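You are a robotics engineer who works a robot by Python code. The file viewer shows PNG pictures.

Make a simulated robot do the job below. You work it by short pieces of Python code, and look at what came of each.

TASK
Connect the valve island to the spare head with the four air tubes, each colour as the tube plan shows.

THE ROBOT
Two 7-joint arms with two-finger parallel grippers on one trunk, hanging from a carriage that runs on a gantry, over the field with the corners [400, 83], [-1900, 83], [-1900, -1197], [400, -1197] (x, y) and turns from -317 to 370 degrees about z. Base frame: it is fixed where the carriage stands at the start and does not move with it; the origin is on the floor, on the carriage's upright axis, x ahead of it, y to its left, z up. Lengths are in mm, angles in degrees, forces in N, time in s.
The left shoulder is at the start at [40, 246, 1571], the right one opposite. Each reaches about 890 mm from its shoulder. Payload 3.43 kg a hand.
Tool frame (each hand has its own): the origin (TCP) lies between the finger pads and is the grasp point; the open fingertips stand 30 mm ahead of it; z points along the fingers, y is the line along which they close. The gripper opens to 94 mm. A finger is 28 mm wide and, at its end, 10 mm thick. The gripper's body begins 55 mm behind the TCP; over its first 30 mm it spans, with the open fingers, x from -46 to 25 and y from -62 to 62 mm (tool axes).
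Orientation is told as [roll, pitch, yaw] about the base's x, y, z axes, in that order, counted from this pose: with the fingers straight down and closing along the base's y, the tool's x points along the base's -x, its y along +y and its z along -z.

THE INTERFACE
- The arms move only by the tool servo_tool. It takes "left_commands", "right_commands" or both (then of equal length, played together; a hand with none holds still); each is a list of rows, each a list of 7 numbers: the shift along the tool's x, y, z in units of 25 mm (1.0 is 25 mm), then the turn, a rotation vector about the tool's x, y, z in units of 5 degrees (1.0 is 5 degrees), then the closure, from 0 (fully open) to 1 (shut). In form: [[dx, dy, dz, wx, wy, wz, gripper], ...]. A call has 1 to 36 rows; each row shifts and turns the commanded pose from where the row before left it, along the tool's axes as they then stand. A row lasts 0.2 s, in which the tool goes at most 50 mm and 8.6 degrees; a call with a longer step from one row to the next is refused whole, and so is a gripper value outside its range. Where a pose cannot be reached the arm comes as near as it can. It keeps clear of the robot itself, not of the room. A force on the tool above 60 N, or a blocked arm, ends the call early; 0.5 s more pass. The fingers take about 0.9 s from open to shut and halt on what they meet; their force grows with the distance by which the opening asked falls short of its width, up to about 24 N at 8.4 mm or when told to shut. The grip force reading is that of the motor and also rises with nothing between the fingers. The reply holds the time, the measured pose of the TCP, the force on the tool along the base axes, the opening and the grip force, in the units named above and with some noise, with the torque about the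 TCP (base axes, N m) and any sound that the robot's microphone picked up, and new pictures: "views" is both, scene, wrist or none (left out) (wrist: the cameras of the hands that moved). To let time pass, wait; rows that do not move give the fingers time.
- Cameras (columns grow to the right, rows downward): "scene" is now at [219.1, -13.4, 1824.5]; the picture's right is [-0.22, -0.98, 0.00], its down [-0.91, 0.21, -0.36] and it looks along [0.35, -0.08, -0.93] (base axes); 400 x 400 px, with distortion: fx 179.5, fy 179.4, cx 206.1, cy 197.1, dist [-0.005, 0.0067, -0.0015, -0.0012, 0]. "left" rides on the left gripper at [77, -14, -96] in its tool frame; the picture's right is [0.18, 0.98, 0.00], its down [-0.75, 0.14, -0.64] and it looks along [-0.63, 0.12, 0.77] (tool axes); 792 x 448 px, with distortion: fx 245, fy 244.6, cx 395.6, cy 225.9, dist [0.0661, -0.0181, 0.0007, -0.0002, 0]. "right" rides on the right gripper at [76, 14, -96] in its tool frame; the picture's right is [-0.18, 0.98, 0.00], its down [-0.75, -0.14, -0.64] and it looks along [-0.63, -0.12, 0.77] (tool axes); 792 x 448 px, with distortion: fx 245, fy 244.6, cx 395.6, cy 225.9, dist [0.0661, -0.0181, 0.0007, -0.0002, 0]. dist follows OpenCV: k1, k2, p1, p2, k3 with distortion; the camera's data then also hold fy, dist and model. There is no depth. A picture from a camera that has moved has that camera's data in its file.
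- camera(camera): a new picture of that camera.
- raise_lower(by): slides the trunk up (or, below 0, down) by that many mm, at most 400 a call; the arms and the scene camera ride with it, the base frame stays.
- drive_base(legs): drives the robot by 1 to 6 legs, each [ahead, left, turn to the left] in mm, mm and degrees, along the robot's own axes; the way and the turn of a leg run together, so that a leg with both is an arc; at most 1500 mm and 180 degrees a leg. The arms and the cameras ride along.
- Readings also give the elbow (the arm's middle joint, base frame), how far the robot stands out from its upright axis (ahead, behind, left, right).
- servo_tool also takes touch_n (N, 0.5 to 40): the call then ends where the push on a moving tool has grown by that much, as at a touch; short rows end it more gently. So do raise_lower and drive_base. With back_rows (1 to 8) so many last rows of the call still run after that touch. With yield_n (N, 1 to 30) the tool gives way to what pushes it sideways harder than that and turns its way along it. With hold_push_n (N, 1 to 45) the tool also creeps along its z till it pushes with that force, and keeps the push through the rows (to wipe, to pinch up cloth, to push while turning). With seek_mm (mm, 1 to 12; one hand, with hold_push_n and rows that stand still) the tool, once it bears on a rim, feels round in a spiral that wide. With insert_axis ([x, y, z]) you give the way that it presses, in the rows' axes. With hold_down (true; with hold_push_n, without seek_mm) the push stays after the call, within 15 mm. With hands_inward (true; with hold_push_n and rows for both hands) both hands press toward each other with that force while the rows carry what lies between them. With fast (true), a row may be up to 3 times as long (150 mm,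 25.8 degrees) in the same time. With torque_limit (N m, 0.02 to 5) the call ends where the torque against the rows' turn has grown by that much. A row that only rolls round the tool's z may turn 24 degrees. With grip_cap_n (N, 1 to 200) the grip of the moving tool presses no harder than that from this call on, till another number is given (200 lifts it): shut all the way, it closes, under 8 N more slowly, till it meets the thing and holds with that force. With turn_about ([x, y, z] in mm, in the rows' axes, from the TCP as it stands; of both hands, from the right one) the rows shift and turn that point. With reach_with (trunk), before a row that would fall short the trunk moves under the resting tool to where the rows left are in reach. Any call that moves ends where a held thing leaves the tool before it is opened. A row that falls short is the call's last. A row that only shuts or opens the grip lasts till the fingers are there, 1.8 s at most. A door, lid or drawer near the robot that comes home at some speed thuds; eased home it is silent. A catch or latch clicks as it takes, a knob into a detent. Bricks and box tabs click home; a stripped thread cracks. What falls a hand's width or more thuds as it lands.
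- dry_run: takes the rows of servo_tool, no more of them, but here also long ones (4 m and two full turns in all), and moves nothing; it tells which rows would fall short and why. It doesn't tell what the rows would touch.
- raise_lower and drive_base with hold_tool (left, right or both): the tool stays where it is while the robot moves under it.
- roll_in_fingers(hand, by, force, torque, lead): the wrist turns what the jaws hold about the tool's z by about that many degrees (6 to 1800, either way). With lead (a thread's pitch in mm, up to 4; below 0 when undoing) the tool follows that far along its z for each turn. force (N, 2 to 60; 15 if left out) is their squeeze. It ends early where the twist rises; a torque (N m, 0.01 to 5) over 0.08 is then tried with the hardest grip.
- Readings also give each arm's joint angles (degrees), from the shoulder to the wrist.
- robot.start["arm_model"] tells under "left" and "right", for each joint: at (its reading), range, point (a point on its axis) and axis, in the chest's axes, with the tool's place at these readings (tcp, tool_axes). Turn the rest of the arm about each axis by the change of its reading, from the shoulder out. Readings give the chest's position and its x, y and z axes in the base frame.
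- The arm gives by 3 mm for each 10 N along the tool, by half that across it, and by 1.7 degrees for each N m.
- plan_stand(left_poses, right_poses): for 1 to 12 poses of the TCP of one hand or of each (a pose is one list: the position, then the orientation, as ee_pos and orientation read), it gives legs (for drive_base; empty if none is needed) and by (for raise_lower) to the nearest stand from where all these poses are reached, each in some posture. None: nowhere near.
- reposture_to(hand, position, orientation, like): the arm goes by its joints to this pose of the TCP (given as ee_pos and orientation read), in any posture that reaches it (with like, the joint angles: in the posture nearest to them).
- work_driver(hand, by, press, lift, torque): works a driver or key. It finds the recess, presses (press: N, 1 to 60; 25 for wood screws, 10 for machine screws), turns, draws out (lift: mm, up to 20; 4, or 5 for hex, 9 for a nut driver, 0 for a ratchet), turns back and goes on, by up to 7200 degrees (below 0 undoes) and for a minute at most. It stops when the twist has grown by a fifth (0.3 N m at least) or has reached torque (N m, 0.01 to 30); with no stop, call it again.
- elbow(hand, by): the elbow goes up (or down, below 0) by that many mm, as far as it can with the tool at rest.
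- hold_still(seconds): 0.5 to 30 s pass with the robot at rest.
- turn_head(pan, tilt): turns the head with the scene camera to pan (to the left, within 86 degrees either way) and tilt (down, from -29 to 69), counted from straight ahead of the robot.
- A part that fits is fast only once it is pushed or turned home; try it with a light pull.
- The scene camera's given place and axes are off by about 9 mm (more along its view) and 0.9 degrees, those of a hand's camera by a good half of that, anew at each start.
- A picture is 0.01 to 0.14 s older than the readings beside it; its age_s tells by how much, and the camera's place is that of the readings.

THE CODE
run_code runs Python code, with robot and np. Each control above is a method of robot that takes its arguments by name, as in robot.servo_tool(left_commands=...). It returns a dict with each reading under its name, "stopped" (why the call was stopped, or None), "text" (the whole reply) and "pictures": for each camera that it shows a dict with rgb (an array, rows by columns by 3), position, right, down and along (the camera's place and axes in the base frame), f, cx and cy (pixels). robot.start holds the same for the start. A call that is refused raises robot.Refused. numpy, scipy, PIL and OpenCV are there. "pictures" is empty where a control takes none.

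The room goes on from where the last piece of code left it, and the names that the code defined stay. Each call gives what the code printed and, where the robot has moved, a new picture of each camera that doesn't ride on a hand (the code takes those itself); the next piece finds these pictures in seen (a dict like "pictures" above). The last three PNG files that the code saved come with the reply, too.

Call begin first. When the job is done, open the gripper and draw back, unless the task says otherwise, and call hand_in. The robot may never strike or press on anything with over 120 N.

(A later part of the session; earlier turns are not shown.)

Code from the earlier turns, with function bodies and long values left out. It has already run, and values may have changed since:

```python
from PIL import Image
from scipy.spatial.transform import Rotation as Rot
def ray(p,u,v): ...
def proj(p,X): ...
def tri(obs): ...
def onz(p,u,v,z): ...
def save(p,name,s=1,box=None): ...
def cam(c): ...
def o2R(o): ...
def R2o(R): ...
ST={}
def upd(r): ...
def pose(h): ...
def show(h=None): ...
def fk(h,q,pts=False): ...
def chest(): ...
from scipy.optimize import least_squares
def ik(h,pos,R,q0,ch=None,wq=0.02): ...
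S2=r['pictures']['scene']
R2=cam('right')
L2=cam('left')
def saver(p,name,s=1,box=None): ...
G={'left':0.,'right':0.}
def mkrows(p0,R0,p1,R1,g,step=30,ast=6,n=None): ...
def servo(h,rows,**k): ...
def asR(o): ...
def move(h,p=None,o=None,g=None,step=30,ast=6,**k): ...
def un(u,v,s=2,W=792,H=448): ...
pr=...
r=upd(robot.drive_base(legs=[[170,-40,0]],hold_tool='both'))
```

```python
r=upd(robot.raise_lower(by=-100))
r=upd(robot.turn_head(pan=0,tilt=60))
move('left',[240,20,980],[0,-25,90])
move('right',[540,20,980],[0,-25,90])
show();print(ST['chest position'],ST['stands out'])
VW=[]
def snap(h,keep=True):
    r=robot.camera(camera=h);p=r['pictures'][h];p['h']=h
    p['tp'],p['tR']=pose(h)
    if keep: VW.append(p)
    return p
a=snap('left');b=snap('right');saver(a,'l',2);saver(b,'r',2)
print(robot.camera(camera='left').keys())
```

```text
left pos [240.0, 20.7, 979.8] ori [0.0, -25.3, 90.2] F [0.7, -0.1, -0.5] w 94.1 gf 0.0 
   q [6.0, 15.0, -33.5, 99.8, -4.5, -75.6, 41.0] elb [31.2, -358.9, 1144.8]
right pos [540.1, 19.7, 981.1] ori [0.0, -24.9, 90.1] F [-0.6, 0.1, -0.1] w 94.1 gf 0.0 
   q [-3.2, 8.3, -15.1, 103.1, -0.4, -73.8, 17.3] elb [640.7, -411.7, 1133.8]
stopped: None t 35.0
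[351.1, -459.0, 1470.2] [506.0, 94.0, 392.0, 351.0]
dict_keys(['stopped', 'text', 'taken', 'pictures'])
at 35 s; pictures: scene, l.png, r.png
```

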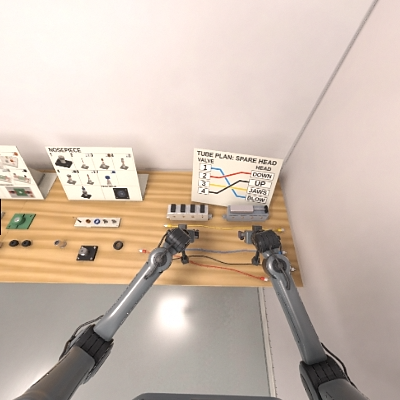

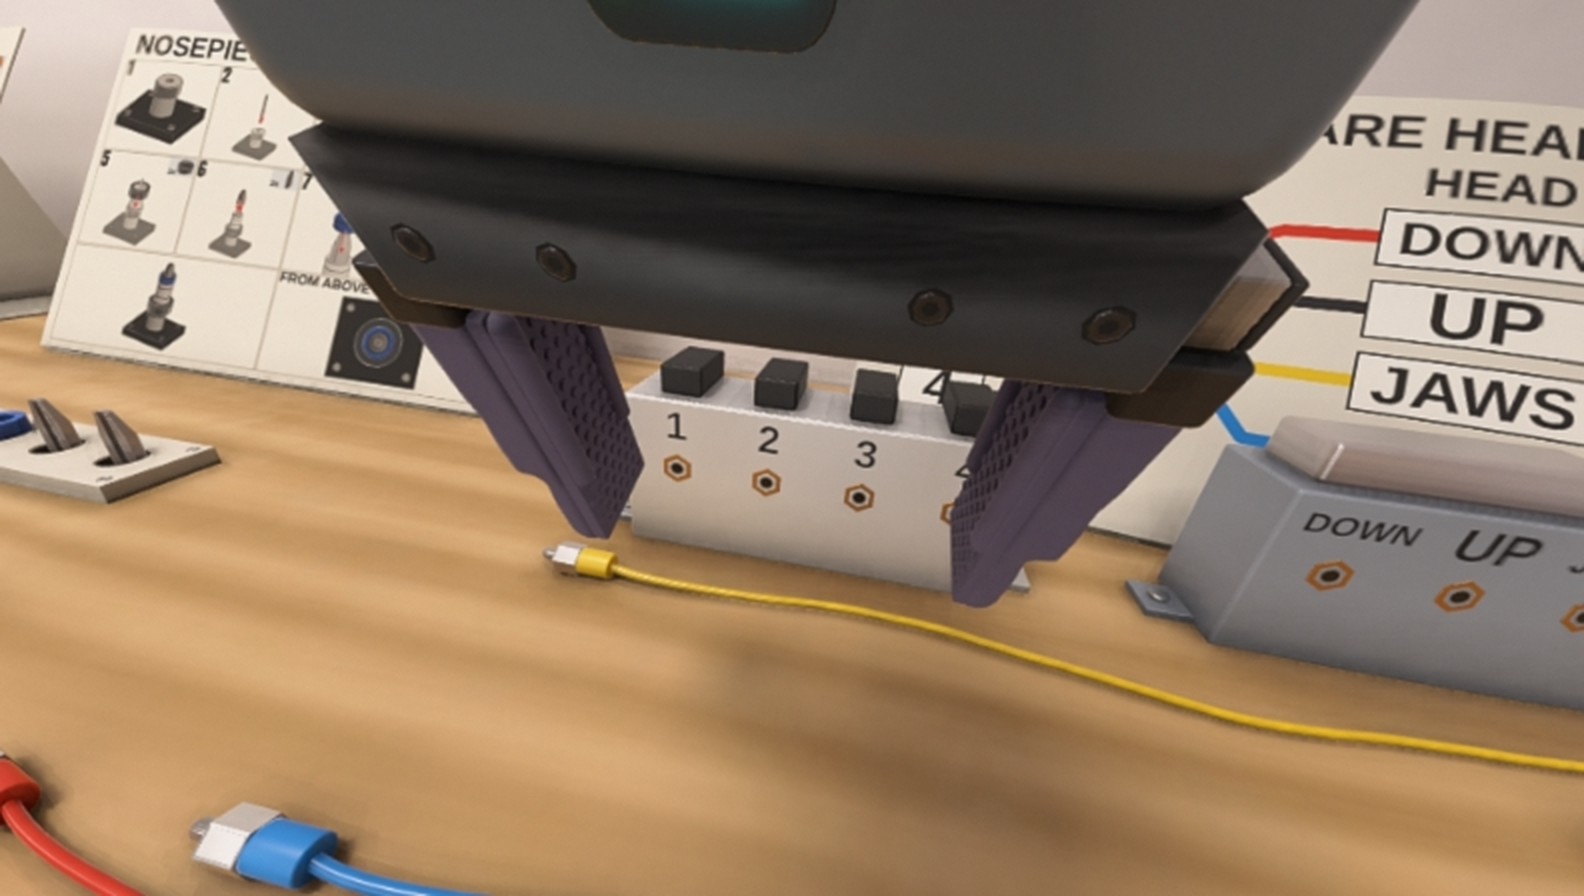

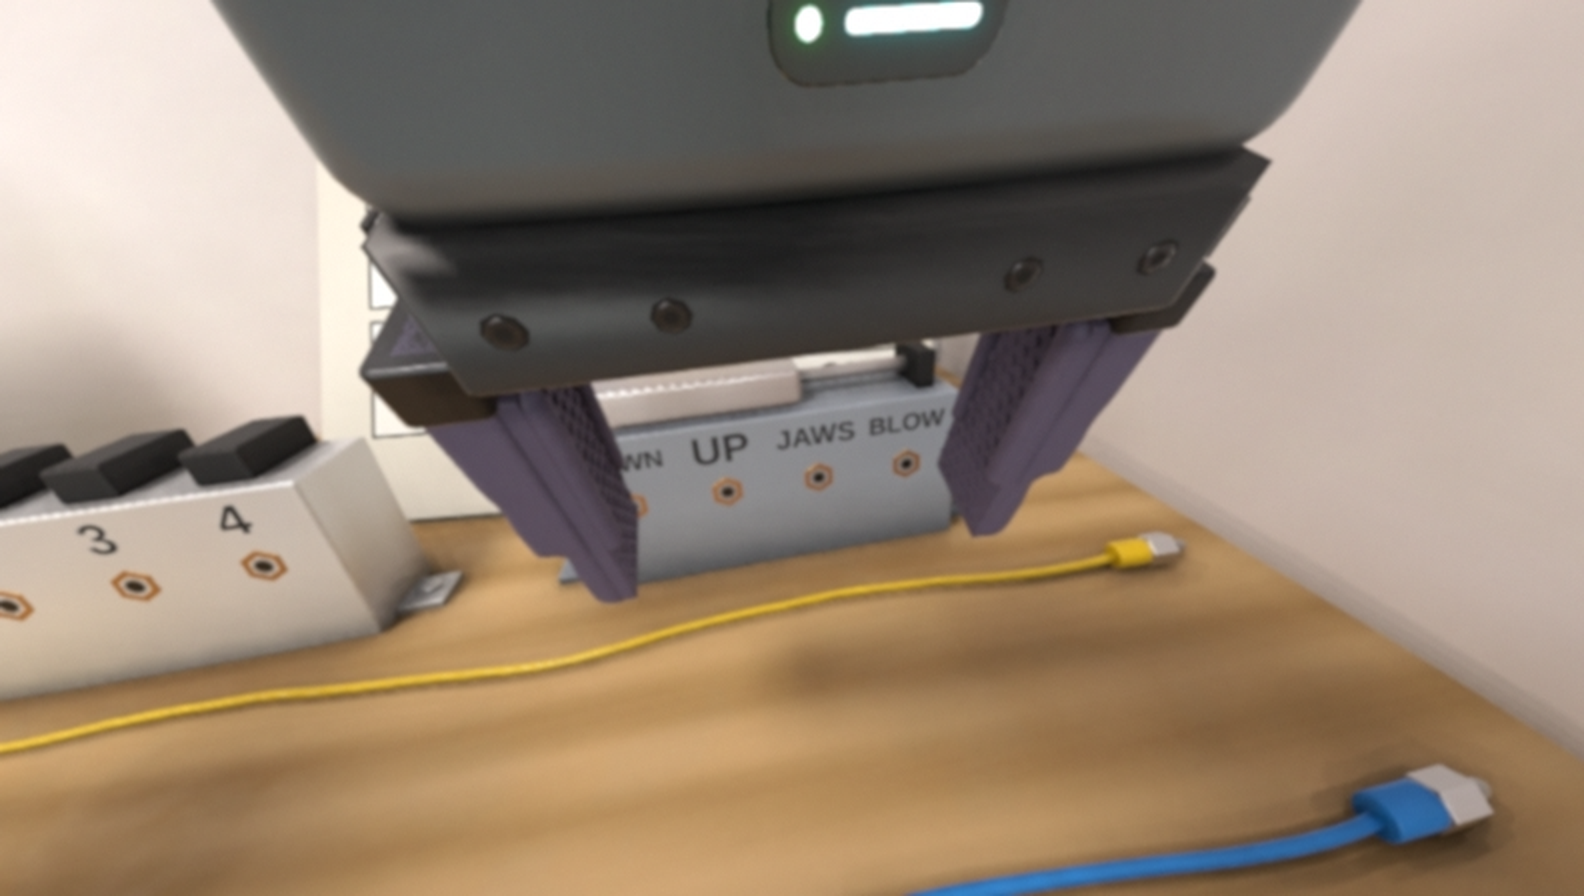

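```python
def still(s=0.5): return upd(robot.hold_still(seconds=s))
def move2(pl,ol,pr,orr,step=30,ast=6,**k):
    a=pose('left');b=pose('right')
    n=max(len(mkrows(*a,pl,asR(ol),0,step,ast)),len(mkrows(*b,pr,asR(orr),0,step,ast)))
    rl=mkrows(*a,pl,asR(ol),G['left'],n=n);rr=mkrows(*b,pr,asR(orr),G['right'],n=n)
    for i in range(0,n,36):
        r=upd(robot.servo_tool(left_commands=rl[i:i+36],right_commands=rr[i:i+36],views='none',**k))
        if r['stopped']: print('STOPPED',r['stopped']);break
    return r
views=[([215,70,935],[0,-20,90],[565,70,935],[0,-20,90]),
       ([265,70,960],[0,0,90],[515,70,960],[0,0,90]),
       ([200,60,940],[0,-20,55],[500,60,940],[0,-20,60]),
       ([280,60,940],[0,-20,120],[570,60,940],[0,-20,115]),
       ([240,50,925],[0,-45,90],[540,50,925],[0,-45,90]),
       ([240,50,950],[20,-25,90],[540,50,950],[20,-25,90]),
       ([240,50,950],[-20,-25,90],[540,50,950],[-20,-25,90])]
for v in views:
    r=move2(*v)
    if r['stopped']: break
    still();snap('left');snap('right')
    print(ST['left_ee_pos'],ST['right_ee_pos'],ST['right_elbow'],ST['stands out'])
    if ST['stands out'][3]>400: break
def sheet(ps,name,cols=2,s=1):
    rows=(len(ps)+cols-1)//cols
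    W=Image.new('RGB',(792*cols,448*rows))
    for i,p in enumerate(ps): W.paste(Image.fromarray(p['rgb']).rotate(180),(792*(i%cols),448*(i//cols)))
    W.save(name+'.png')
sheet([p for p in VW if p['h']=='left'],'l');sheet([p for p in VW if p['h']=='right'],'r')
```

```text
[214.3, 68.0, 938.1] [563.8, 71.3, 935.0] [616.1, -352.9, 1137.3] [555.0, 94.0, 350.0, 322.0]
[267.9, 72.0, 958.2] [516.0, 70.8, 958.9] [575.2, -286.3, 1161.1] [585.0, 94.0, 309.0, 306.0]
[200.3, 57.7, 938.5] [500.1, 58.8, 938.7] [629.1, -316.4, 1147.4] [569.0, 94.0, 308.0, 353.0]
[279.0, 61.7, 940.7] [569.3, 59.4, 942.0] [605.4, -350.8, 1137.7] [569.0, 94.0, 323.0, 334.0]
[240.7, 48.8, 924.2] [540.5, 51.5, 925.1] [630.4, -423.0, 1130.2] [543.0, 94.0, 441.0, 345.0]
[239.6, 51.0, 948.9] [541.3, 48.6, 949.1] [578.8, -364.9, 1137.2] [543.0, 94.0, 387.0, 353.0]
[240.8, 49.7, 953.6] [540.4, 50.9, 949.2] [705.9, -294.0, 1175.4] [543.0, 94.0, 313.0, 437.0]
at 52 s; pictures: scene, l.png, r.png
```

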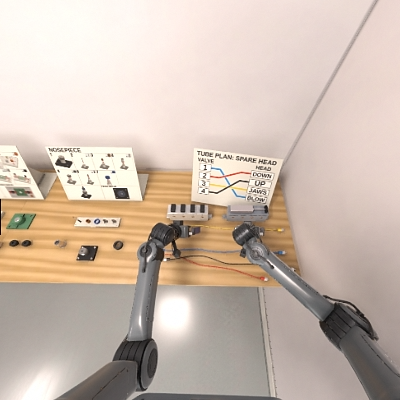

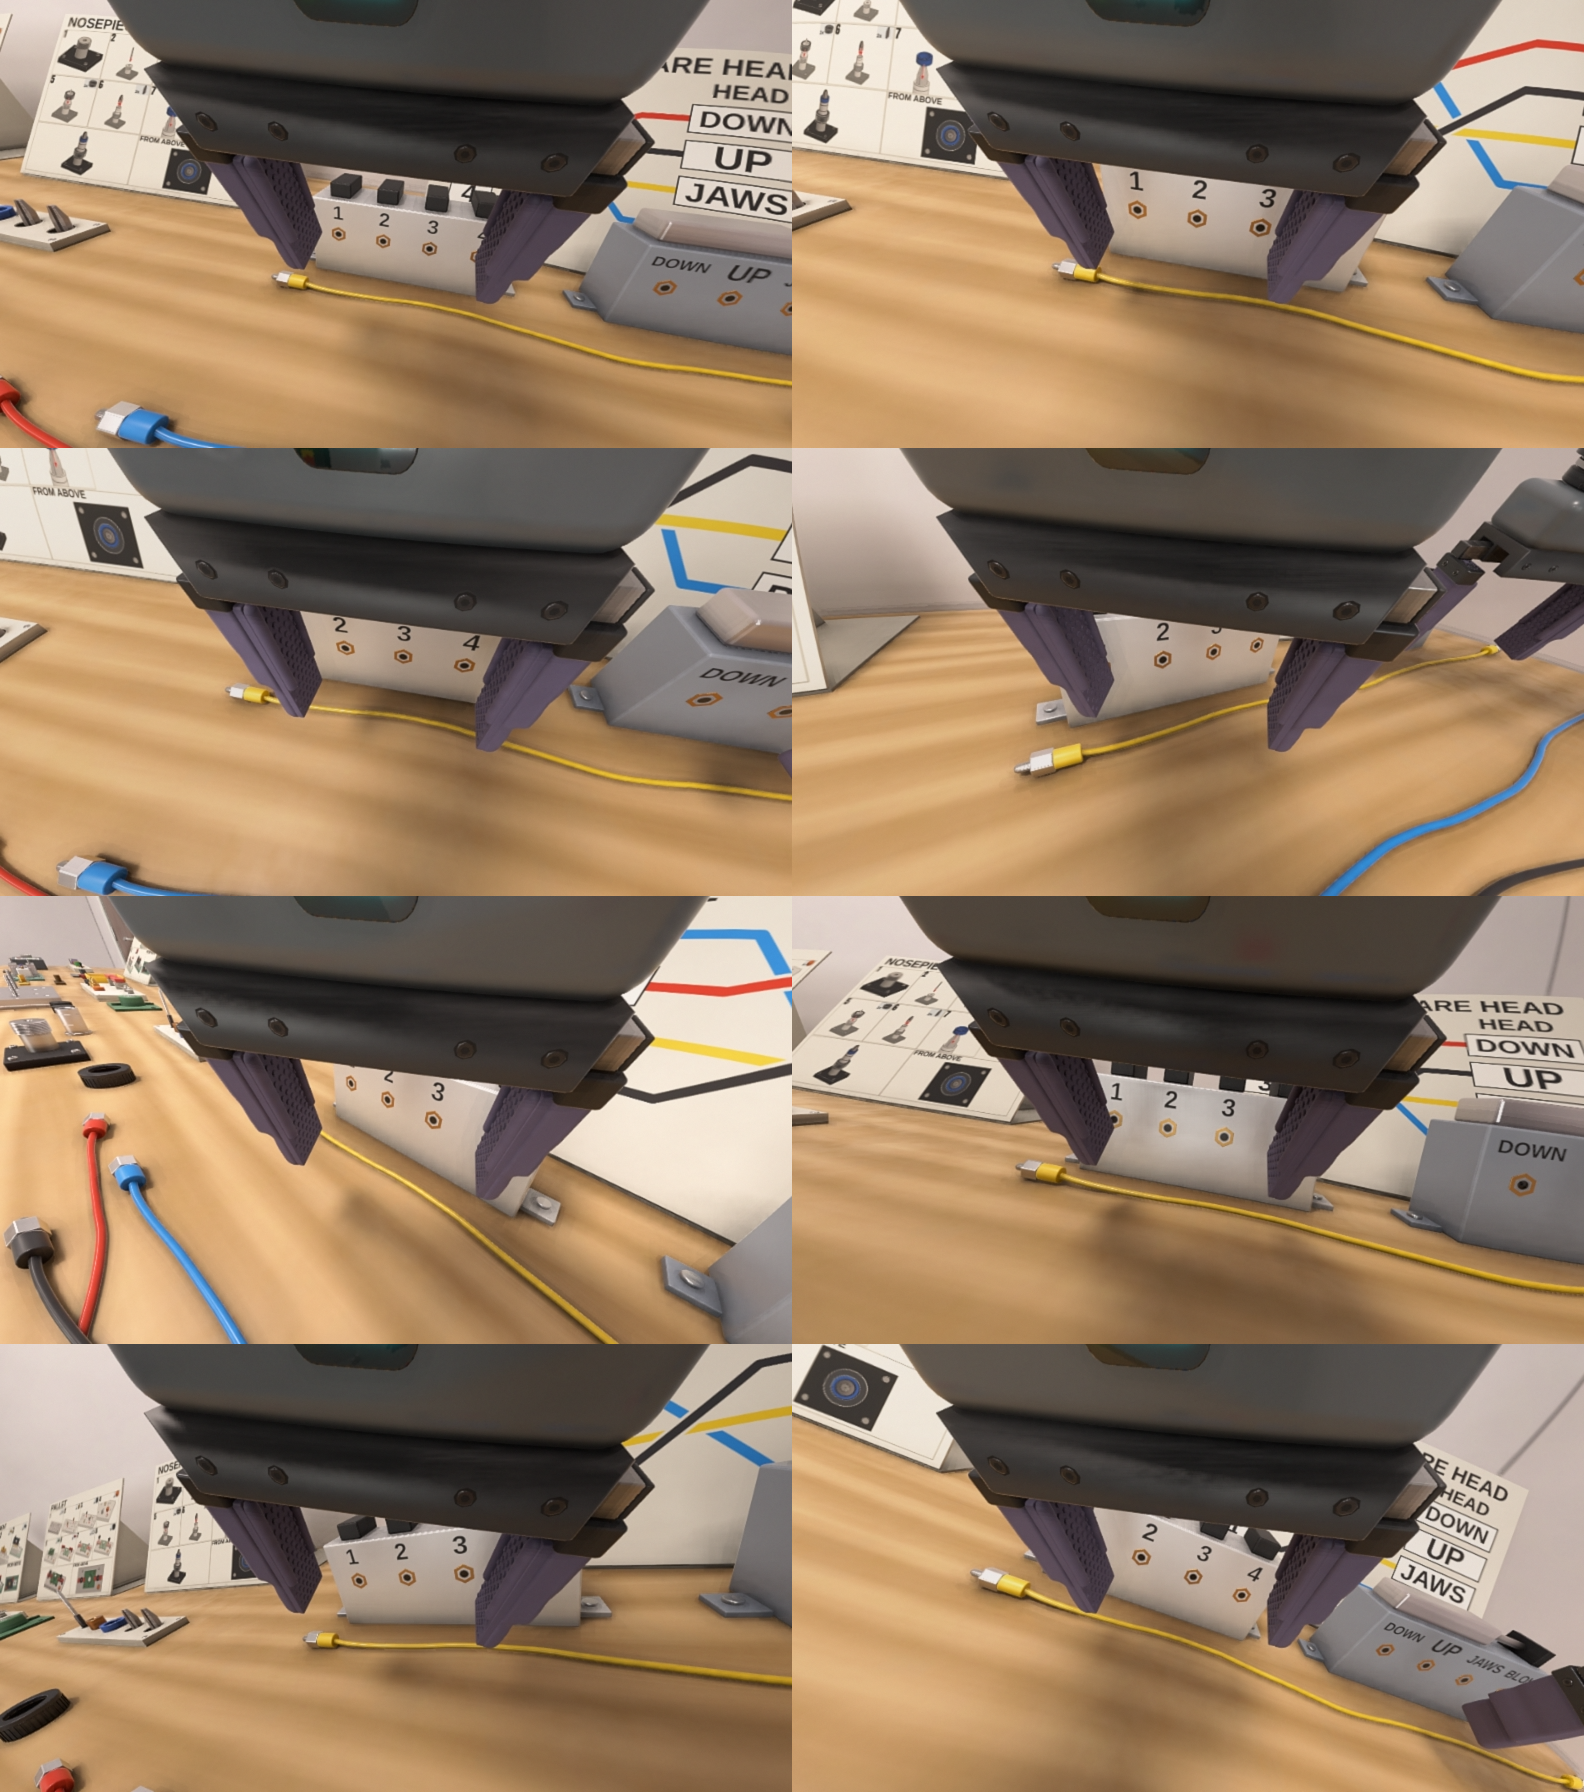

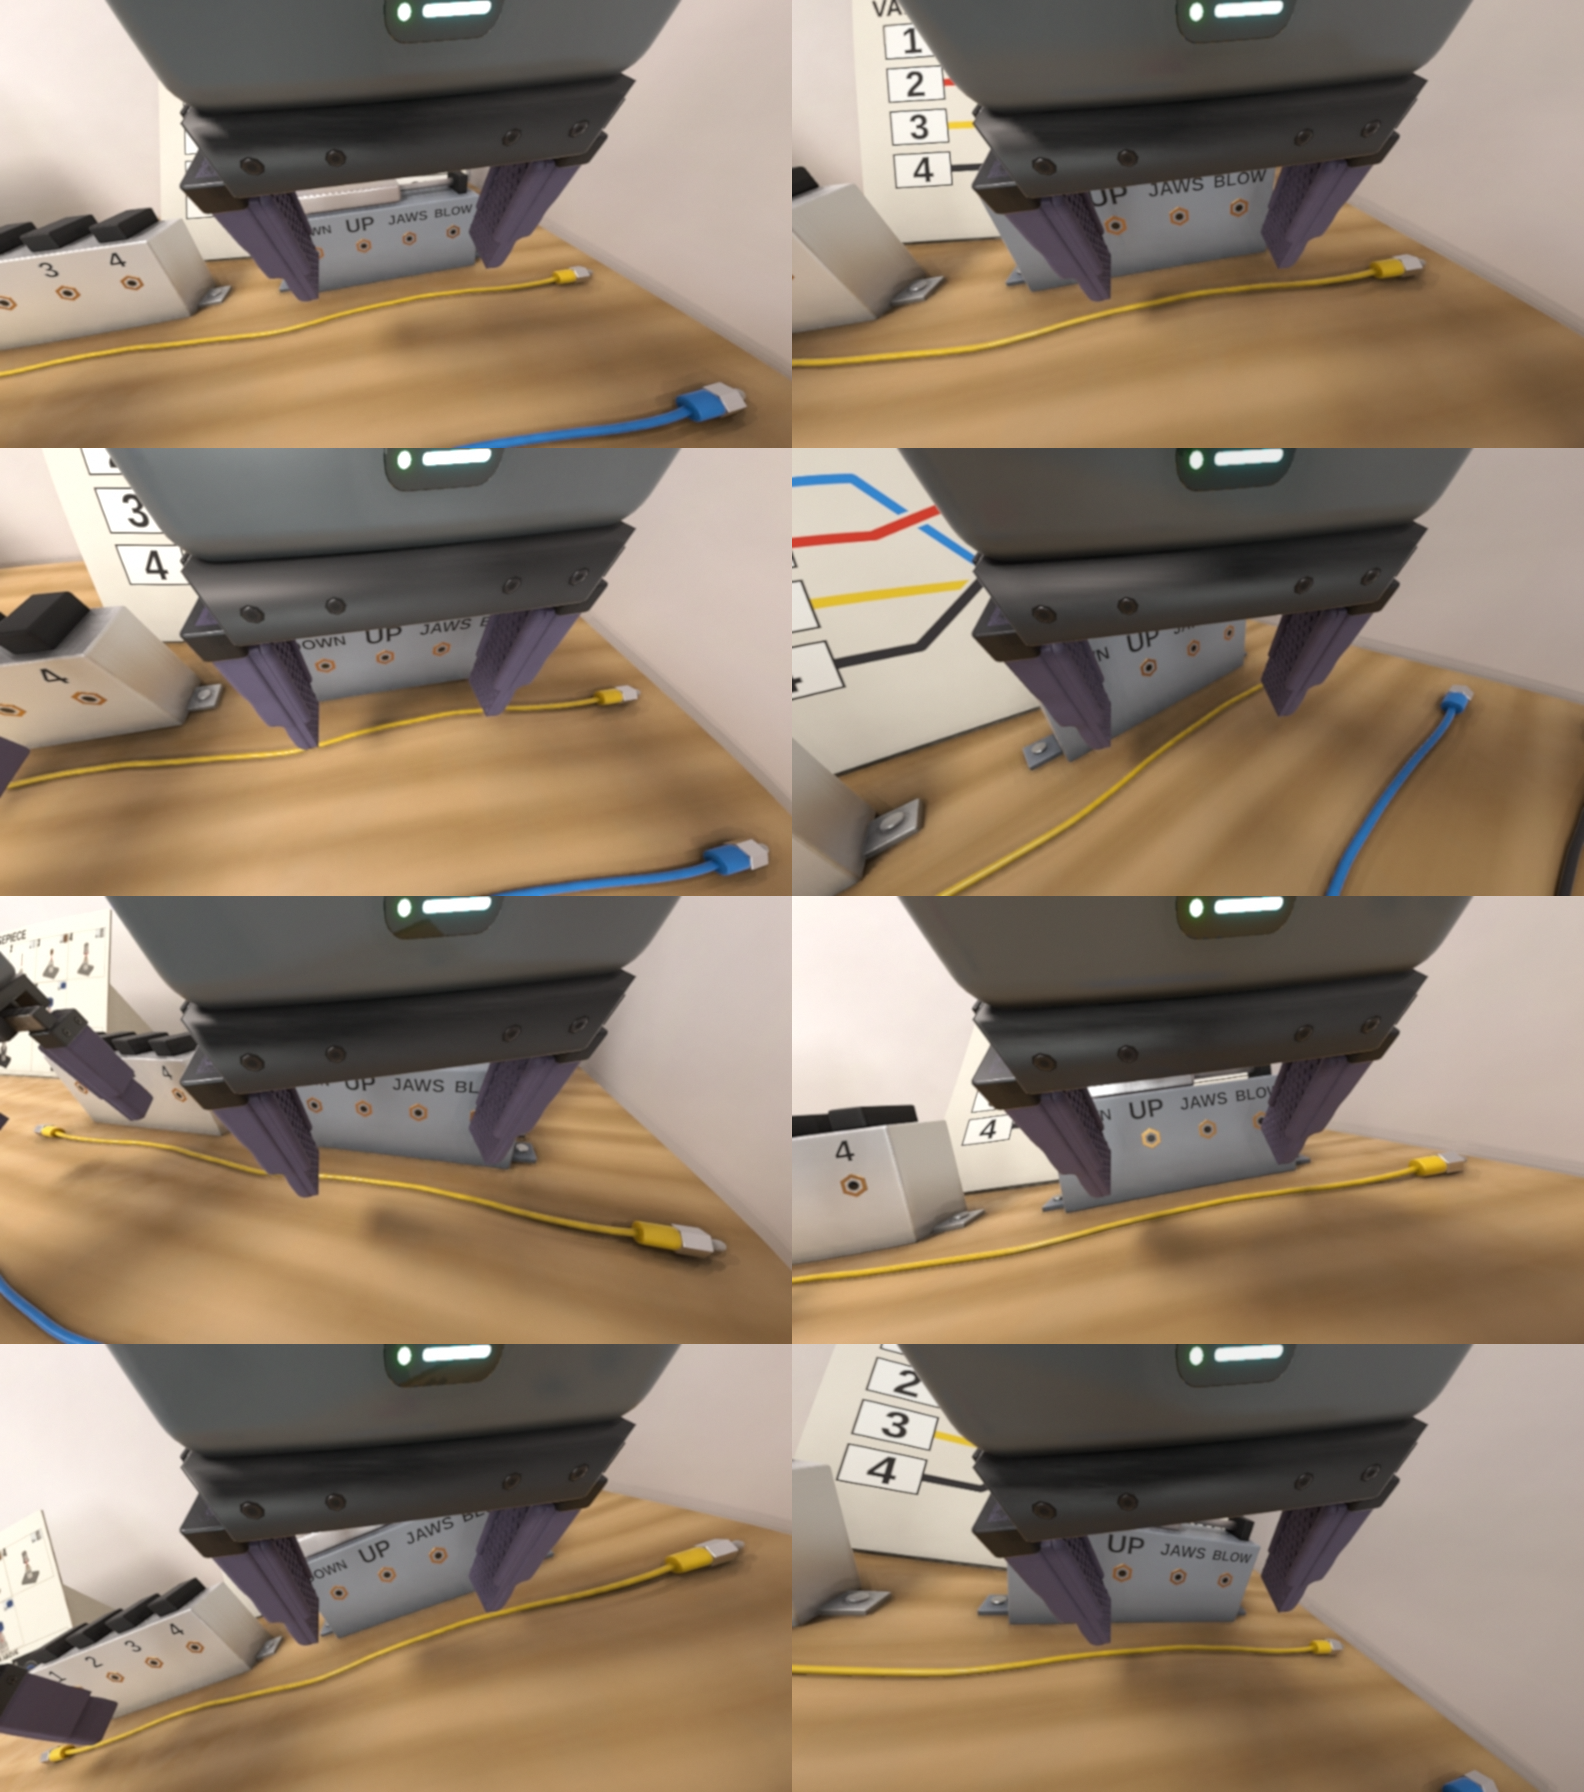

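```python
print(ST['right_wrist_force'],ST['text'][-300:])
move2([240,20,980],[0,-20,90],[540,20,980],[0,-20,90])
show();print(ST['stands out'])
names=['1','2','3','4','DOWN','UP','JAWS','BLOW']
P0={n:np.array([x,134.5,901.5]) for n,x in zip(names,[166.5,215,263,311,470.3,518.4,566.7,615.3])}
from scipy import ndimage as ndi
def findport(p,uv,rad=14):
    im=p['rgb'].astype(float);H,W=im.shape[:2]
    u,v=int(round(uv[0])),int(round(uv[1]))
    if not(18<u<W-18 and 18<v<H-18): return None
    g=ndi.gaussian_filter(im.mean(2),0.7)
    dog=ndi.gaussian_filter(im.mean(2),2)-ndi.gaussian_filter(im.mean(2),5)
    y0,x0=max(v-rad,0),max(u-rad,0)
    sub=dog[y0:v+rad+1,x0:u+rad+1];j,i=np.unravel_index(sub.argmin(),sub.shape);cy,cx=y0+j,x0+i
    if not(16<cx<W-17 and 16<cy<H-17): return None
    w=16;pa=im[cy-w:cy+w+1,cx-w:cx+w+1];ga=g[cy-w:cy+w+1,cx-w:cx+w+1]
    org=(pa[...,0]-pa[...,2]);bg=np.median(org)
    om=org>bg+max(22,0.4*(org.max()-bg))
    yy,xx=np.mgrid[-w:w+1,-w:w+1]
    ang=np.arctan2(yy,xx)[om&(np.hypot(yy,xx)>2)]
    if len(ang)<10 or (np.histogram(ang,8,(-np.pi,np.pi))[0]>0).sum()<8: return None
    lo=ga[w-1:w+2,w-1:w+2].min();hi=np.median(ga[om]);th=lo+0.6*(hi-lo)
    lab,_=ndi.label(ga<th);m=lab==lab[w,w]
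    if lab[w,w]==0 or m.sum()>200: return None
    wt=(th-ga)*m
    return np.array([cx+(wt*xx).sum()/wt.sum(),cy+(wt*yy).sum()/wt.sum()])
OBS=[]
for i,p in enumerate(VW):
    for n in names:
        if (P0[n]-p['position'])@p['along']<50: continue
        uv=proj(p,P0[n])[0];f=findport(p,uv)
        if f is not None: OBS.append((i,n,f));print(i,p['h'],n,f,f-uv)
```

```text
[-0.3, -0.5, -0.1] t_elbow: [705.9, -294.0, 1175.4]
trunk travel left (down, up): [-625.0, 156.0]
robot x, y, heading: [349.7, -460.6, 89.8]
stands out: [543.0, 94.0, 313.0, 437.0]
chest position: [350.5, -460.0, 1472.1]
chest axes: [[0.0039, 1.0, 0.0], [-1.0, 0.0039, 0.0], [0.0, 0.0, 1.0]]
head pan, tilt: [0.0, 60.0]
left pos [238.7, 21.0, 978.9] ori [-0.1, -20.3, 90.1] F [-0.5, -0.4, 0.3] w 94.1 gf 0.0 
   q [4.4, 8.7, -27.3, 98.2, -1.5, -80.2, 30.4] elb [68.5, -366.1, 1139.0]
right pos [539.2, 19.5, 980.4] ori [-0.2, -20.1, 89.9] F [-0.7, 0.6, 0.6] w 94.1 gf 0.1 
   q [-1.0, 6.6, -12.4, 101.5, -7.9, -79.5, 21.7] elb [630.6, -396.1, 1133.1]
stopped: None t 53.4
[503.0, 94.0, 352.0, 339.0]
0 left 1 [452.9 213.3] [2.6 3. ]
0 left 2 [408.3 206.1] [1.6 2.6]
0 left 3 [361.9 198.5] [0.3 2.1]
0 left DOWN [126.4 159.4] [-2.1  0.6]
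0 left UP [ 61.4 148.9] [-3.4  0.3]
1 right 3 [723.8 154.2] [6.2 1.1]
1 right 4 [659.6 164.3] [4.2 1.5]
1 right UP [427.6 201.5] [0.7 2.7]
1 right JAWS [382.  208.7] [-0.2  3.1]
1 right BLOW [338.3 215.5] [-0.7  3.3]
2 left 1 [446.1 237.5] [3.  4.6]
2 left 2 [386.4 228.7] [1.3 4.1]
2 left 3 [323.  219.5] [-1.2  3.5]
3 right UP [467.8 221.6] [1.8 4.9]
3 right JAWS [404.1 230.8] [-0.2  5.2]
3 right BLOW [344.4 239.4] [-1.5  5.6]
4 left 2 [446.1 247.3] [4.8 1.8]
4 left 3 [388.3 238.6] [2.  0.9]
4 left 4 [327.  229.7] [-0.9  0. ]
4 left DOWN [ 87.2 195.3] [-6.5 -2.4]
5 right DOWN [466.  229.5] [2.9 1.8]
5 right UP [406.2 237.8] [0.5 2.1]
5 right JAWS [349.9 246. ] [-1.4  2.6]
6 left 2 [420.5 235.6] [-0.1  5.2]
6 left 3 [369.7 243.5] [-1.8  4.8]
6 left 4 [326.5 250.2] [-3.   4.4]
7 right UP [434.4 227.7] [-0.1  1.8]
7 right JAWS [389.7 247.2] [-1.   2.3]
7 right BLOW [353.9 262.6] [-1.5  2.5]
8 left 1 [440.4 260. ] [2.5 4.4]
8 left 2 [404.  243.7] [1.6 4. ]
8 left 3 [358.4 223.3] [-0.1  3.3]
9 right 4 [612.6 248.3] [2.  2.5]
9 right DOWN [477.1 238.2] [1.7 3.5]
9 right UP [427.8 234.5] [0.8 3.8]
9 right JAWS [373.2 230.6] [-0.   4.3]
10 left 2 [415.8 215.4] [1.1 5.5]
10 left 3 [359.2 206.3] [-0.2  5.1]
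10 left DOWN [ 60.5 158.1] [1.4 4.4]
11 right 4 [730.1 158. ] [1.5 4.1]
11 right UP [432.2 205.1] [1.1 4.3]
11 right JAWS [375.9 214. ] [0.7 4.6]
12 left 1 [432.3 210.6] [5.2 3.7]
12 left 2 [384.3 213.8] [4.4 3.7]
12 left 3 [327.3 217.5] [2.8 3.7]
13 right 2 [676.5 113.9] [ 4.7 -0.4]
13 right 3 [637.6 128.6] [4.1 0. ]
13 right 4 [596.7 144. ] [3.3 0.4]
13 right DOWN [452.6 198.4] [3.5 1. ]
13 right UP [404.4 216.6] [2.7 1.5]
13 right JAWS [353.1 235.8] [2. 2.]
14 left 2 [442.1 234.1] [-0.2  3.9]
14 left 3 [390.3 214.5] [-1.9  2.7]
14 left 4 [341.7 196.1] [-3.3  1.7]
14 left DOWN [198.  141.3] [-3.3  0.2]
14 left UP [157.4 125.8] [-3.7 -0.4]
14 left JAWS [118.9 111.2] [-3.8 -0.7]
15 right UP [461.1 218.1] [-1.3  4.4]
15 right JAWS [405.3 214.3] [-2.4  4.2]
15 right BLOW [358.3 211.1] [-2.9  4.1]
at 53 s; pictures: scene
```

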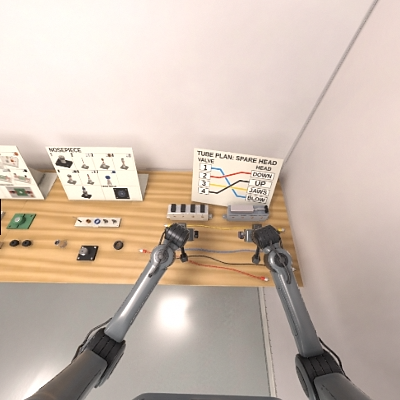

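```python
def corr(p,c):
    Rc=np.stack([p['right'],p['down'],p['along']],1)
    U,_,Vt=np.linalg.svd(Rc);Rc=U@Vt
    Rn=Rc@Rot.from_rotvec(np.radians(c[3:6])).as_matrix()
    q=dict(p);q['position']=p['position']+Rc@c[:3];q['right'],q['down'],q['along']=Rn.T
    return q
def res(x,obs=OBS):
    C={'left':x[:6],'right':x[6:12]};P=dict(zip(names,x[12:36].reshape(8,3)))
    out=[proj(corr(VW[i],C[VW[i]['h']]),P[n])[0]-f for i,n,f in obs]
    return np.r_[np.ravel(out),x[[0,1,2,6,7,8]]/4*0.4,x[[3,4,5,9,10,11]]/0.5*0.4]
x0=np.r_[np.zeros(12),np.ravel([P0[n] for n in names])]
s=least_squares(res,x0,loss='soft_l1')
np.set_printoptions(precision=2,suppress=True)
print(s.x[:6],s.x[6:12]);print(s.x[12:].reshape(8,3));e=s.fun[:-12].reshape(-1,2);print('rms',e.std(0))
for i in range(len(VW)): print(i,VW[i]['h'],np.mean([e[k] for k,o in enumerate(OBS) if o[0]==i],0), VW[i]['tR'].T@(VW[i]['position']-VW[i]['tp']))
print('sd',np.sqrt(np.diag(np.linalg.inv(s.jac.T@s.jac)))*e.std())
CAL={'left':s.x[:6],'right':s.x[6:12]};PORT=dict(zip(names,s.x[12:].reshape(8,3)))
```

```text
[-1.41  3.49  2.32 -0.03  0.1  -0.35] [ 4.85  2.15 -0.23 -0.15 -0.11  0.31]
[[166.19 133.05 910.08]
 [214.67 132.76 910.26]
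 [262.58 132.2  910.48]
 [310.39 132.37 910.07]
 [465.64 133.69 909.37]
 [514.1  134.06 909.01]
 [562.65 134.81 908.59]
 [612.07 135.66 908.41]]
rms [0.51 0.55]
0 left [0.14 0.17] [ 75.35 -14.32 -96.23]
1 right [-0.6  -0.11] [ 77.66  15.89 -96.02]
2 left [-0.14 -0.22] [ 75.64 -15.59 -94.8 ]
3 right [ 0.2 -1.3] [ 77.26  13.67 -96.87]
4 left [-0.24  0.61] [ 76.19 -13.2  -94.82]
5 right [-0.37 -0.41] [ 76.43  15.14 -97.67]
6 left [ 0.78 -1.2 ] [ 75.27 -13.94 -97.38]
7 right [0.24 0.49] [ 76.79  14.7  -95.69]
8 left [0.68 0.42] [ 76.06 -15.28 -96.42]
9 right [0.14 0.46] [ 75.52  13.54 -95.22]
10 left [-0.33 -0.25] [ 75.3  -14.52 -95.56]
11 right [-0.07  0.26] [ 77.31  14.15 -96.38]
12 left [-0.28 -0.09] [ 76.13 -14.43 -95.52]
13 right [ 0.32 -0.04] [ 76.63  14.39 -94.81]
14 left [-0.14 -0.02] [ 77.85 -14.55 -94.45]
15 right [-0.06  0.25] [ 76.15  15.6  -97.48]
sd [1.02 1.   0.85 0.2  0.18 0.14 0.98 1.02 0.88 0.21 0.18 0.14 0.85 1.15
 0.88 0.65 0.57 0.62 0.61 0.5  0.55 0.64 0.43 0.54 0.6  0.43 0.47 0.59
 0.42 0.52 0.64 0.51 0.57 0.89 1.24 0.87]
at 53 s; pictures: none, as the robot has not moved
```

```python
A=[]
for i in range(6):
    still();A.append(np.r_[ST['left_ee_pos'],ST['left_orientation'],ST['right_ee_pos'],ST['chest position']])
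A=np.array(A);print(A.mean(0));print(A.std(0))
print(np.array([cam('left')['position'] for i in range(4)]))
def cc(p): return corr(p,CAL[p['h']])
def us(u,v): return (791-(u%792),447-(v%448))
LV=[p for p in VW if p['h']=='left'];RV=[p for p in VW if p['h']=='right']
print('yel L tip',tri([(cc(LV[0]),*us(272,277)),(cc(LV[1]),*us(1053,268)),(cc(LV[2]),*us(225,689)),(cc(LV[3]),*us(1015,770)),(cc(LV[5]),*us(1016,1167)),(cc(LV[7]),*us(971,1573))]))
print('yel R tip',tri([(cc(RV[0]),*us(592,273)),(cc(RV[1]),*us(1425,263)),(cc(RV[4]),*us(726,1246)),(cc(RV[6]),*us(744,1546))]))
```

```text
[ 238.77   21.1   978.7    -0.1   -20.2    90.1   538.93   19.83  980.48
  350.52 -460.   1472.1 ]
[0.05 0.   0.   0.   0.   0.   0.07 0.05 0.04 0.04 0.   0.  ]
[[ 251.9  -84.4 1042.2]
 [ 251.9  -84.4 1042.2]
 [ 251.9  -84.4 1042.2]
 [ 251.9  -84.4 1042.2]]
yel L tip (array([109.42,  98.78, 868.  ]), [0.63, 1.13, 1.72, 1.46, 0.53, 0.84])
yel R tip (array([737.03,  83.99, 866.47]), [0.33, 1.48, 1.11, 2.05])
at 56 s; pictures: scene
```

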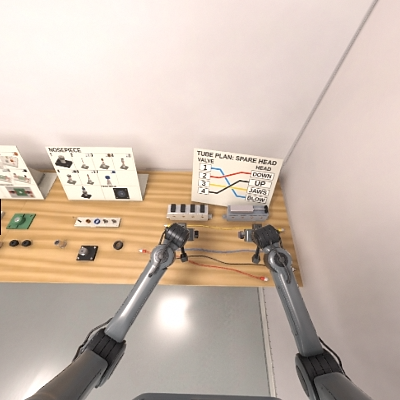

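```python
MNT={}
for h in ['left','right']:
    ps=[p for p in VW if p['h']==h]
    t=np.mean([p['tR'].T@(p['position']-p['tp']) for p in ps],0)
    rs=Rot.from_matrix([p['tR'].T@np.stack([p['right'],p['down'],p['along']],1) for p in ps])
    MNT[h]=(t,rs.mean().as_matrix())
    print(h,t,np.degrees((rs*rs.mean().inv()).as_rotvec()).std(0))
VW0=VW
def viaTCP(p):
    q=dict(p);t,R=MNT[p['h']];q['position']=p['tp']+p['tR']@t;q['right'],q['down'],q['along']=(p['tR']@R).T;return q
VW=[viaTCP(p) for p in VW0]
s2=least_squares(res,x0,loss='soft_l1');print(s2.x[:12]);print(s2.x[12:].reshape(8,3));print(s2.fun[:-12].reshape(-1,2).std(0))
VW=VW0
```

```text
left [ 75.97 -14.48 -95.65] [0.05 0.06 0.07]
right [ 76.72  14.64 -96.27] [0.05 0.07 0.06]
[ 1.75  2.09 -1.33  0.24 -0.31 -1.02 -1.8   4.49  0.94 -0.03  0.69 -0.37]
[[163.64 131.59 907.  ]
 [212.93 131.69 907.65]
 [261.93 132.32 907.91]
 [311.04 132.57 908.68]
 [470.07 133.24 910.  ]
 [518.18 133.19 910.59]
 [566.08 133.27 911.37]
 [614.67 134.68 911.1 ]]
[0.47 0.79]
at 56 s; pictures: none, as the robot has not moved
```

```python
def ony(p,u,v,y):
    o,d=ray(p,u,v);return o+d*(y-o[1])/d[1]
a=cc(LV[0]);b=cc(RV[0])
for k,uv in dict(botL=(632,532),topL=(628,394),sol1frontTopL=(661,366),sol1frontBotL=(663,388),headTopL=(1300,487),headBotL=(1211,640),cylTop=(1338,445)).items(): print(k,ony(a,*un(*uv),133))
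for k,uv in dict(valveTopR=(296,482),valveBotR=(382,630),headBotR=(950,526),headTopR=(952,392),sol4top=(181,460)).items(): print(k,ony(b,*un(*uv),133))
for k,uv in dict(edge1=(1085,455),edge2=(1584,762),card=(414,519),wallshadow=(1584,735)).items(): print(k,onz(b,*un(*uv),860))
print('card base',onz(a,*un(1170,545),860), 'nosecard',onz(a,*un(45,345),860))
save(LV[3],'a',8,(500,100,590,160))
saver(LV[3],'a',10,(490,100,590,160));saver(RV[4],'b',10,(50,70,170,130))
```

```text
botL [138.71 133.   863.22]
topL [141.2  133.   947.53]
sol1frontTopL [159.01 133.   964.48]
sol1frontBotL [159.66 133.   953.4 ]
headTopL [436.93 133.   948.89]
headBotL [438.14 133.   863.54]
cylTop [440.72 133.   968.66]
valveTopR [338.09 133.   947.82]
valveBotR [337.66 133.   863.29]
headBotR [638.25 133.   863.96]
headTopR [634.5  133.   947.31]
sol4top [305.51 133.   963.82]
edge1 [768.59 192.67 860.  ]
edge2 [766.9 -29.7 860. ]
card [294.56 251.71 860.  ]
wallshadow [778.98 -23.11 860.  ]
card base [464.47 223.36 860.  ] nosecard [-482.29  257.32  860.  ]
at 56 s; pictures: a.png, b.png
```

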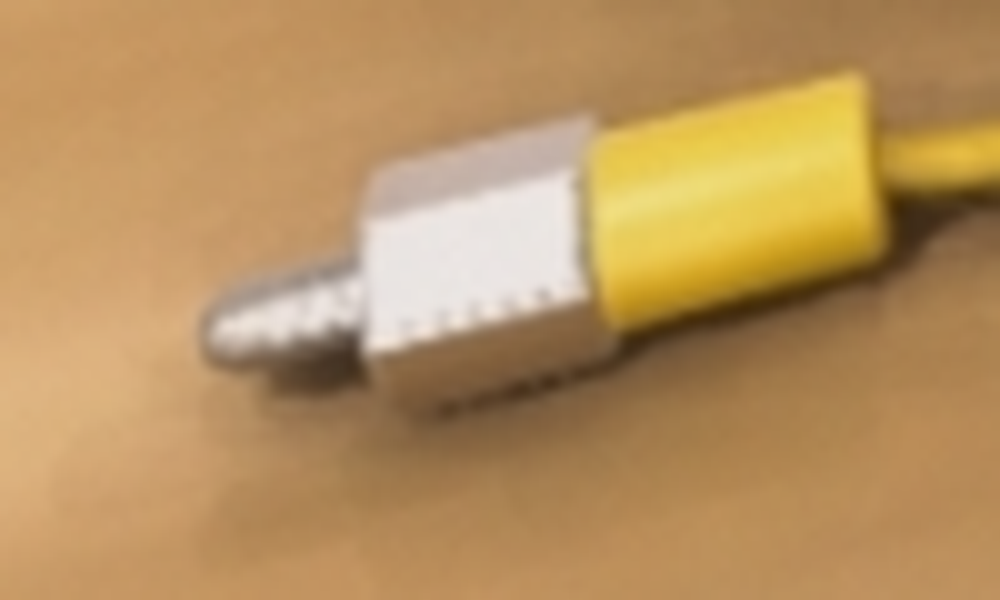

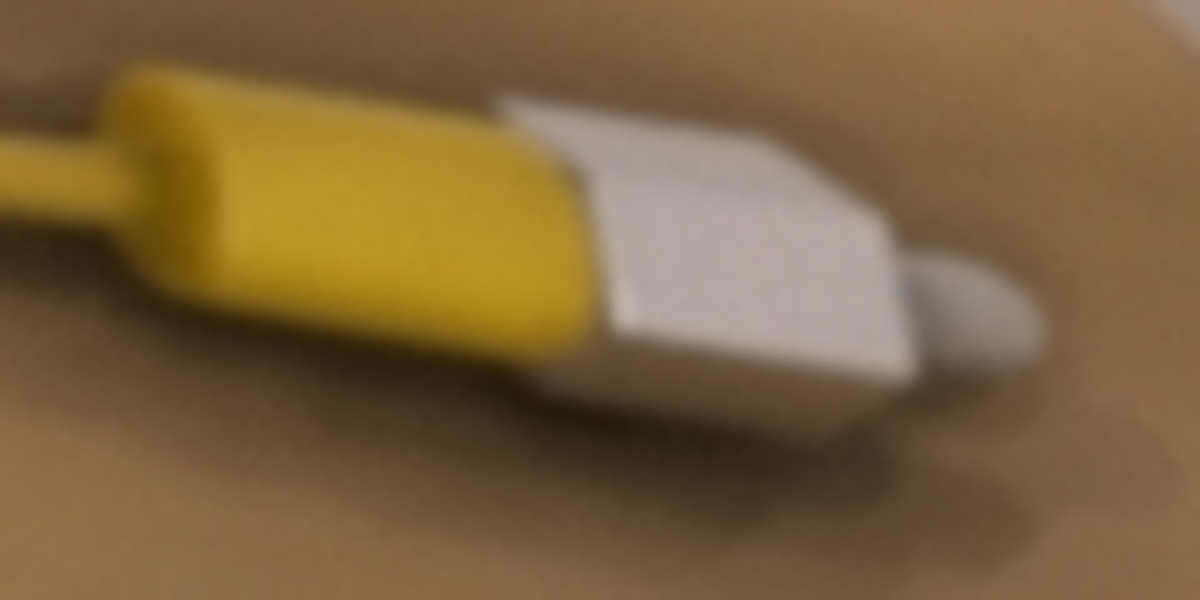

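```python
def toolcam(h,c=None):
    p=dict([q for q in VW if q['h']==h][0]);t,R=MNT[h];p['position']=t;p['right'],p['down'],p['along']=R.T
    return corr(p,CAL[h] if c is None else c)
for c in (CAL['left'],np.zeros(6)):
    tc=toolcam('left',c);print(tc['position'])
    for k,uv in dict(near=(607,537),far=(643,462),up=(598,326)).items(): print('L fingerL',k,ony(tc,*un(*uv),47))
    for k,uv in dict(near=(953,598),far=(952,497)).items(): print('L fingerR',k,ony(tc,*un(*uv),-47))
a=cc(LV[3])
def unc(u,v,s,box): return (box[2]-(u+.5)/s-.5,box[3]-(v+.5)/s-.5)
for k,uv in dict(tip=(200,335),hexfront=(365,310),hexback=(595,250),back=(880,170)).items(): print(k,onz(a,*unc(*uv,10,(490,100,590,160)),868))
saver(LV[0],'a',6,(440,160,600,310));saver(LV[0],'b',6,(190,130,350,280))
```

```text
[ 71.61 -15.1  -96.11]
L fingerL near [15.02 47.   24.48]
L fingerL far [-10.84  47.    23.7 ]
L fingerL up [-13.2   47.   -25.05]
L fingerR near [ 12.08 -47.    29.54]
L fingerR far [-19.   -47.    27.88]
[ 75.97 -14.48 -95.65]
L fingerL near [19.69 47.   23.7 ]
L fingerL far [-6.13 47.   23.24]
L fingerL up [ -8.7  47.  -25. ]
L fingerR near [ 15.66 -47.    32.46]
L fingerR far [-15.47 -47.    30.09]
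tip [109.11 101.58 868.  ]
hexfront [117.68  99.83 868.  ]
hexback [130.13  99.39 868.  ]
back [146.85  99.32 868.  ]
at 56 s; pictures: a.png, b.png
```

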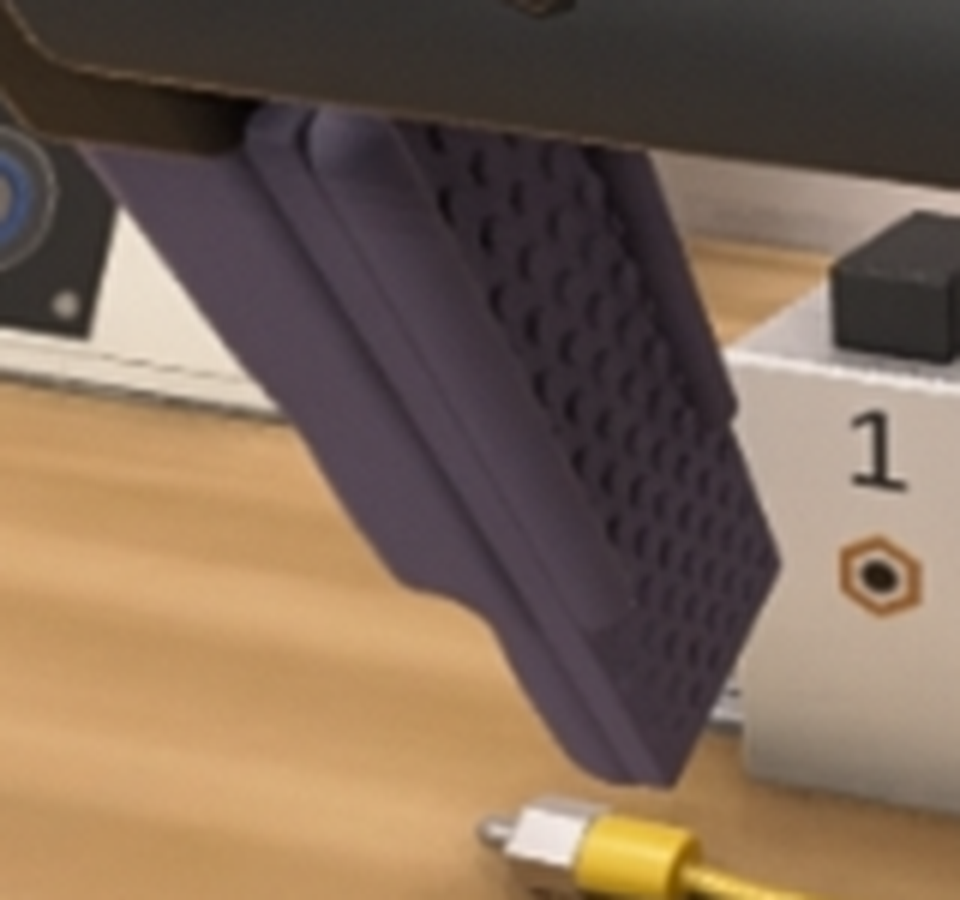

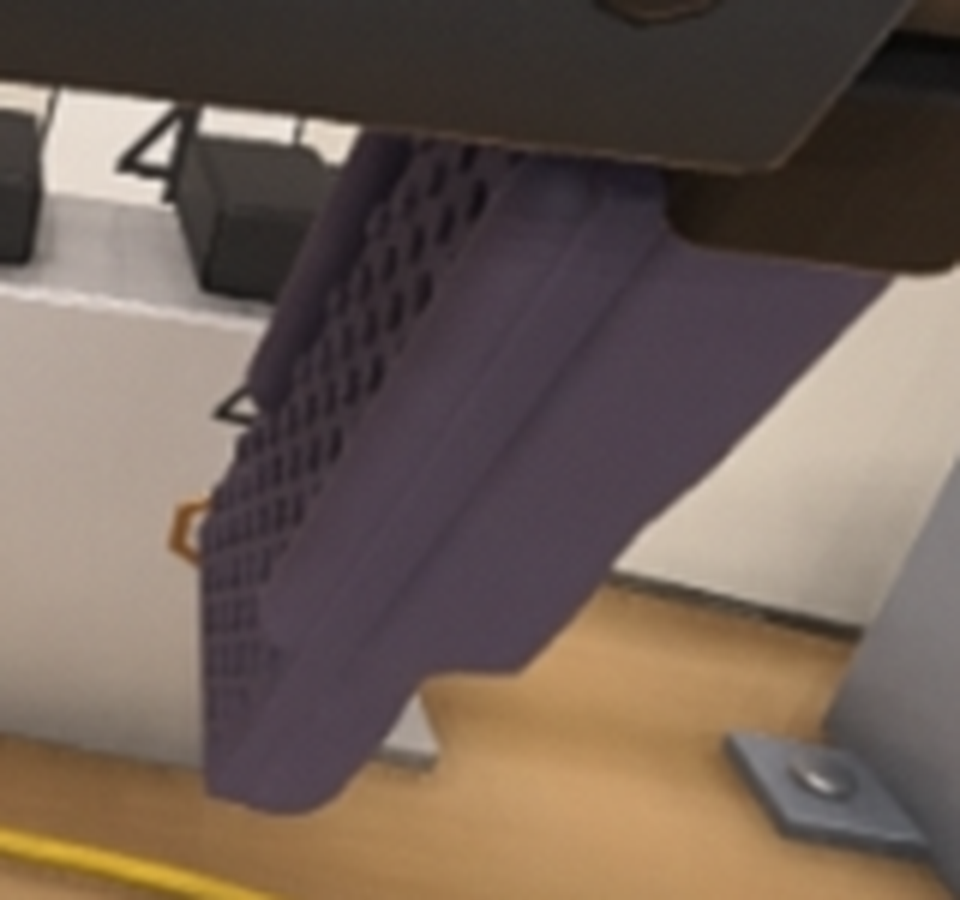

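```python
saver(RV[2],'a',6,(440,130,600,280));saver(RV[6],'b',6,(190,160,350,310))
```

```text
at 56 s; pictures: a.png, b.png
```

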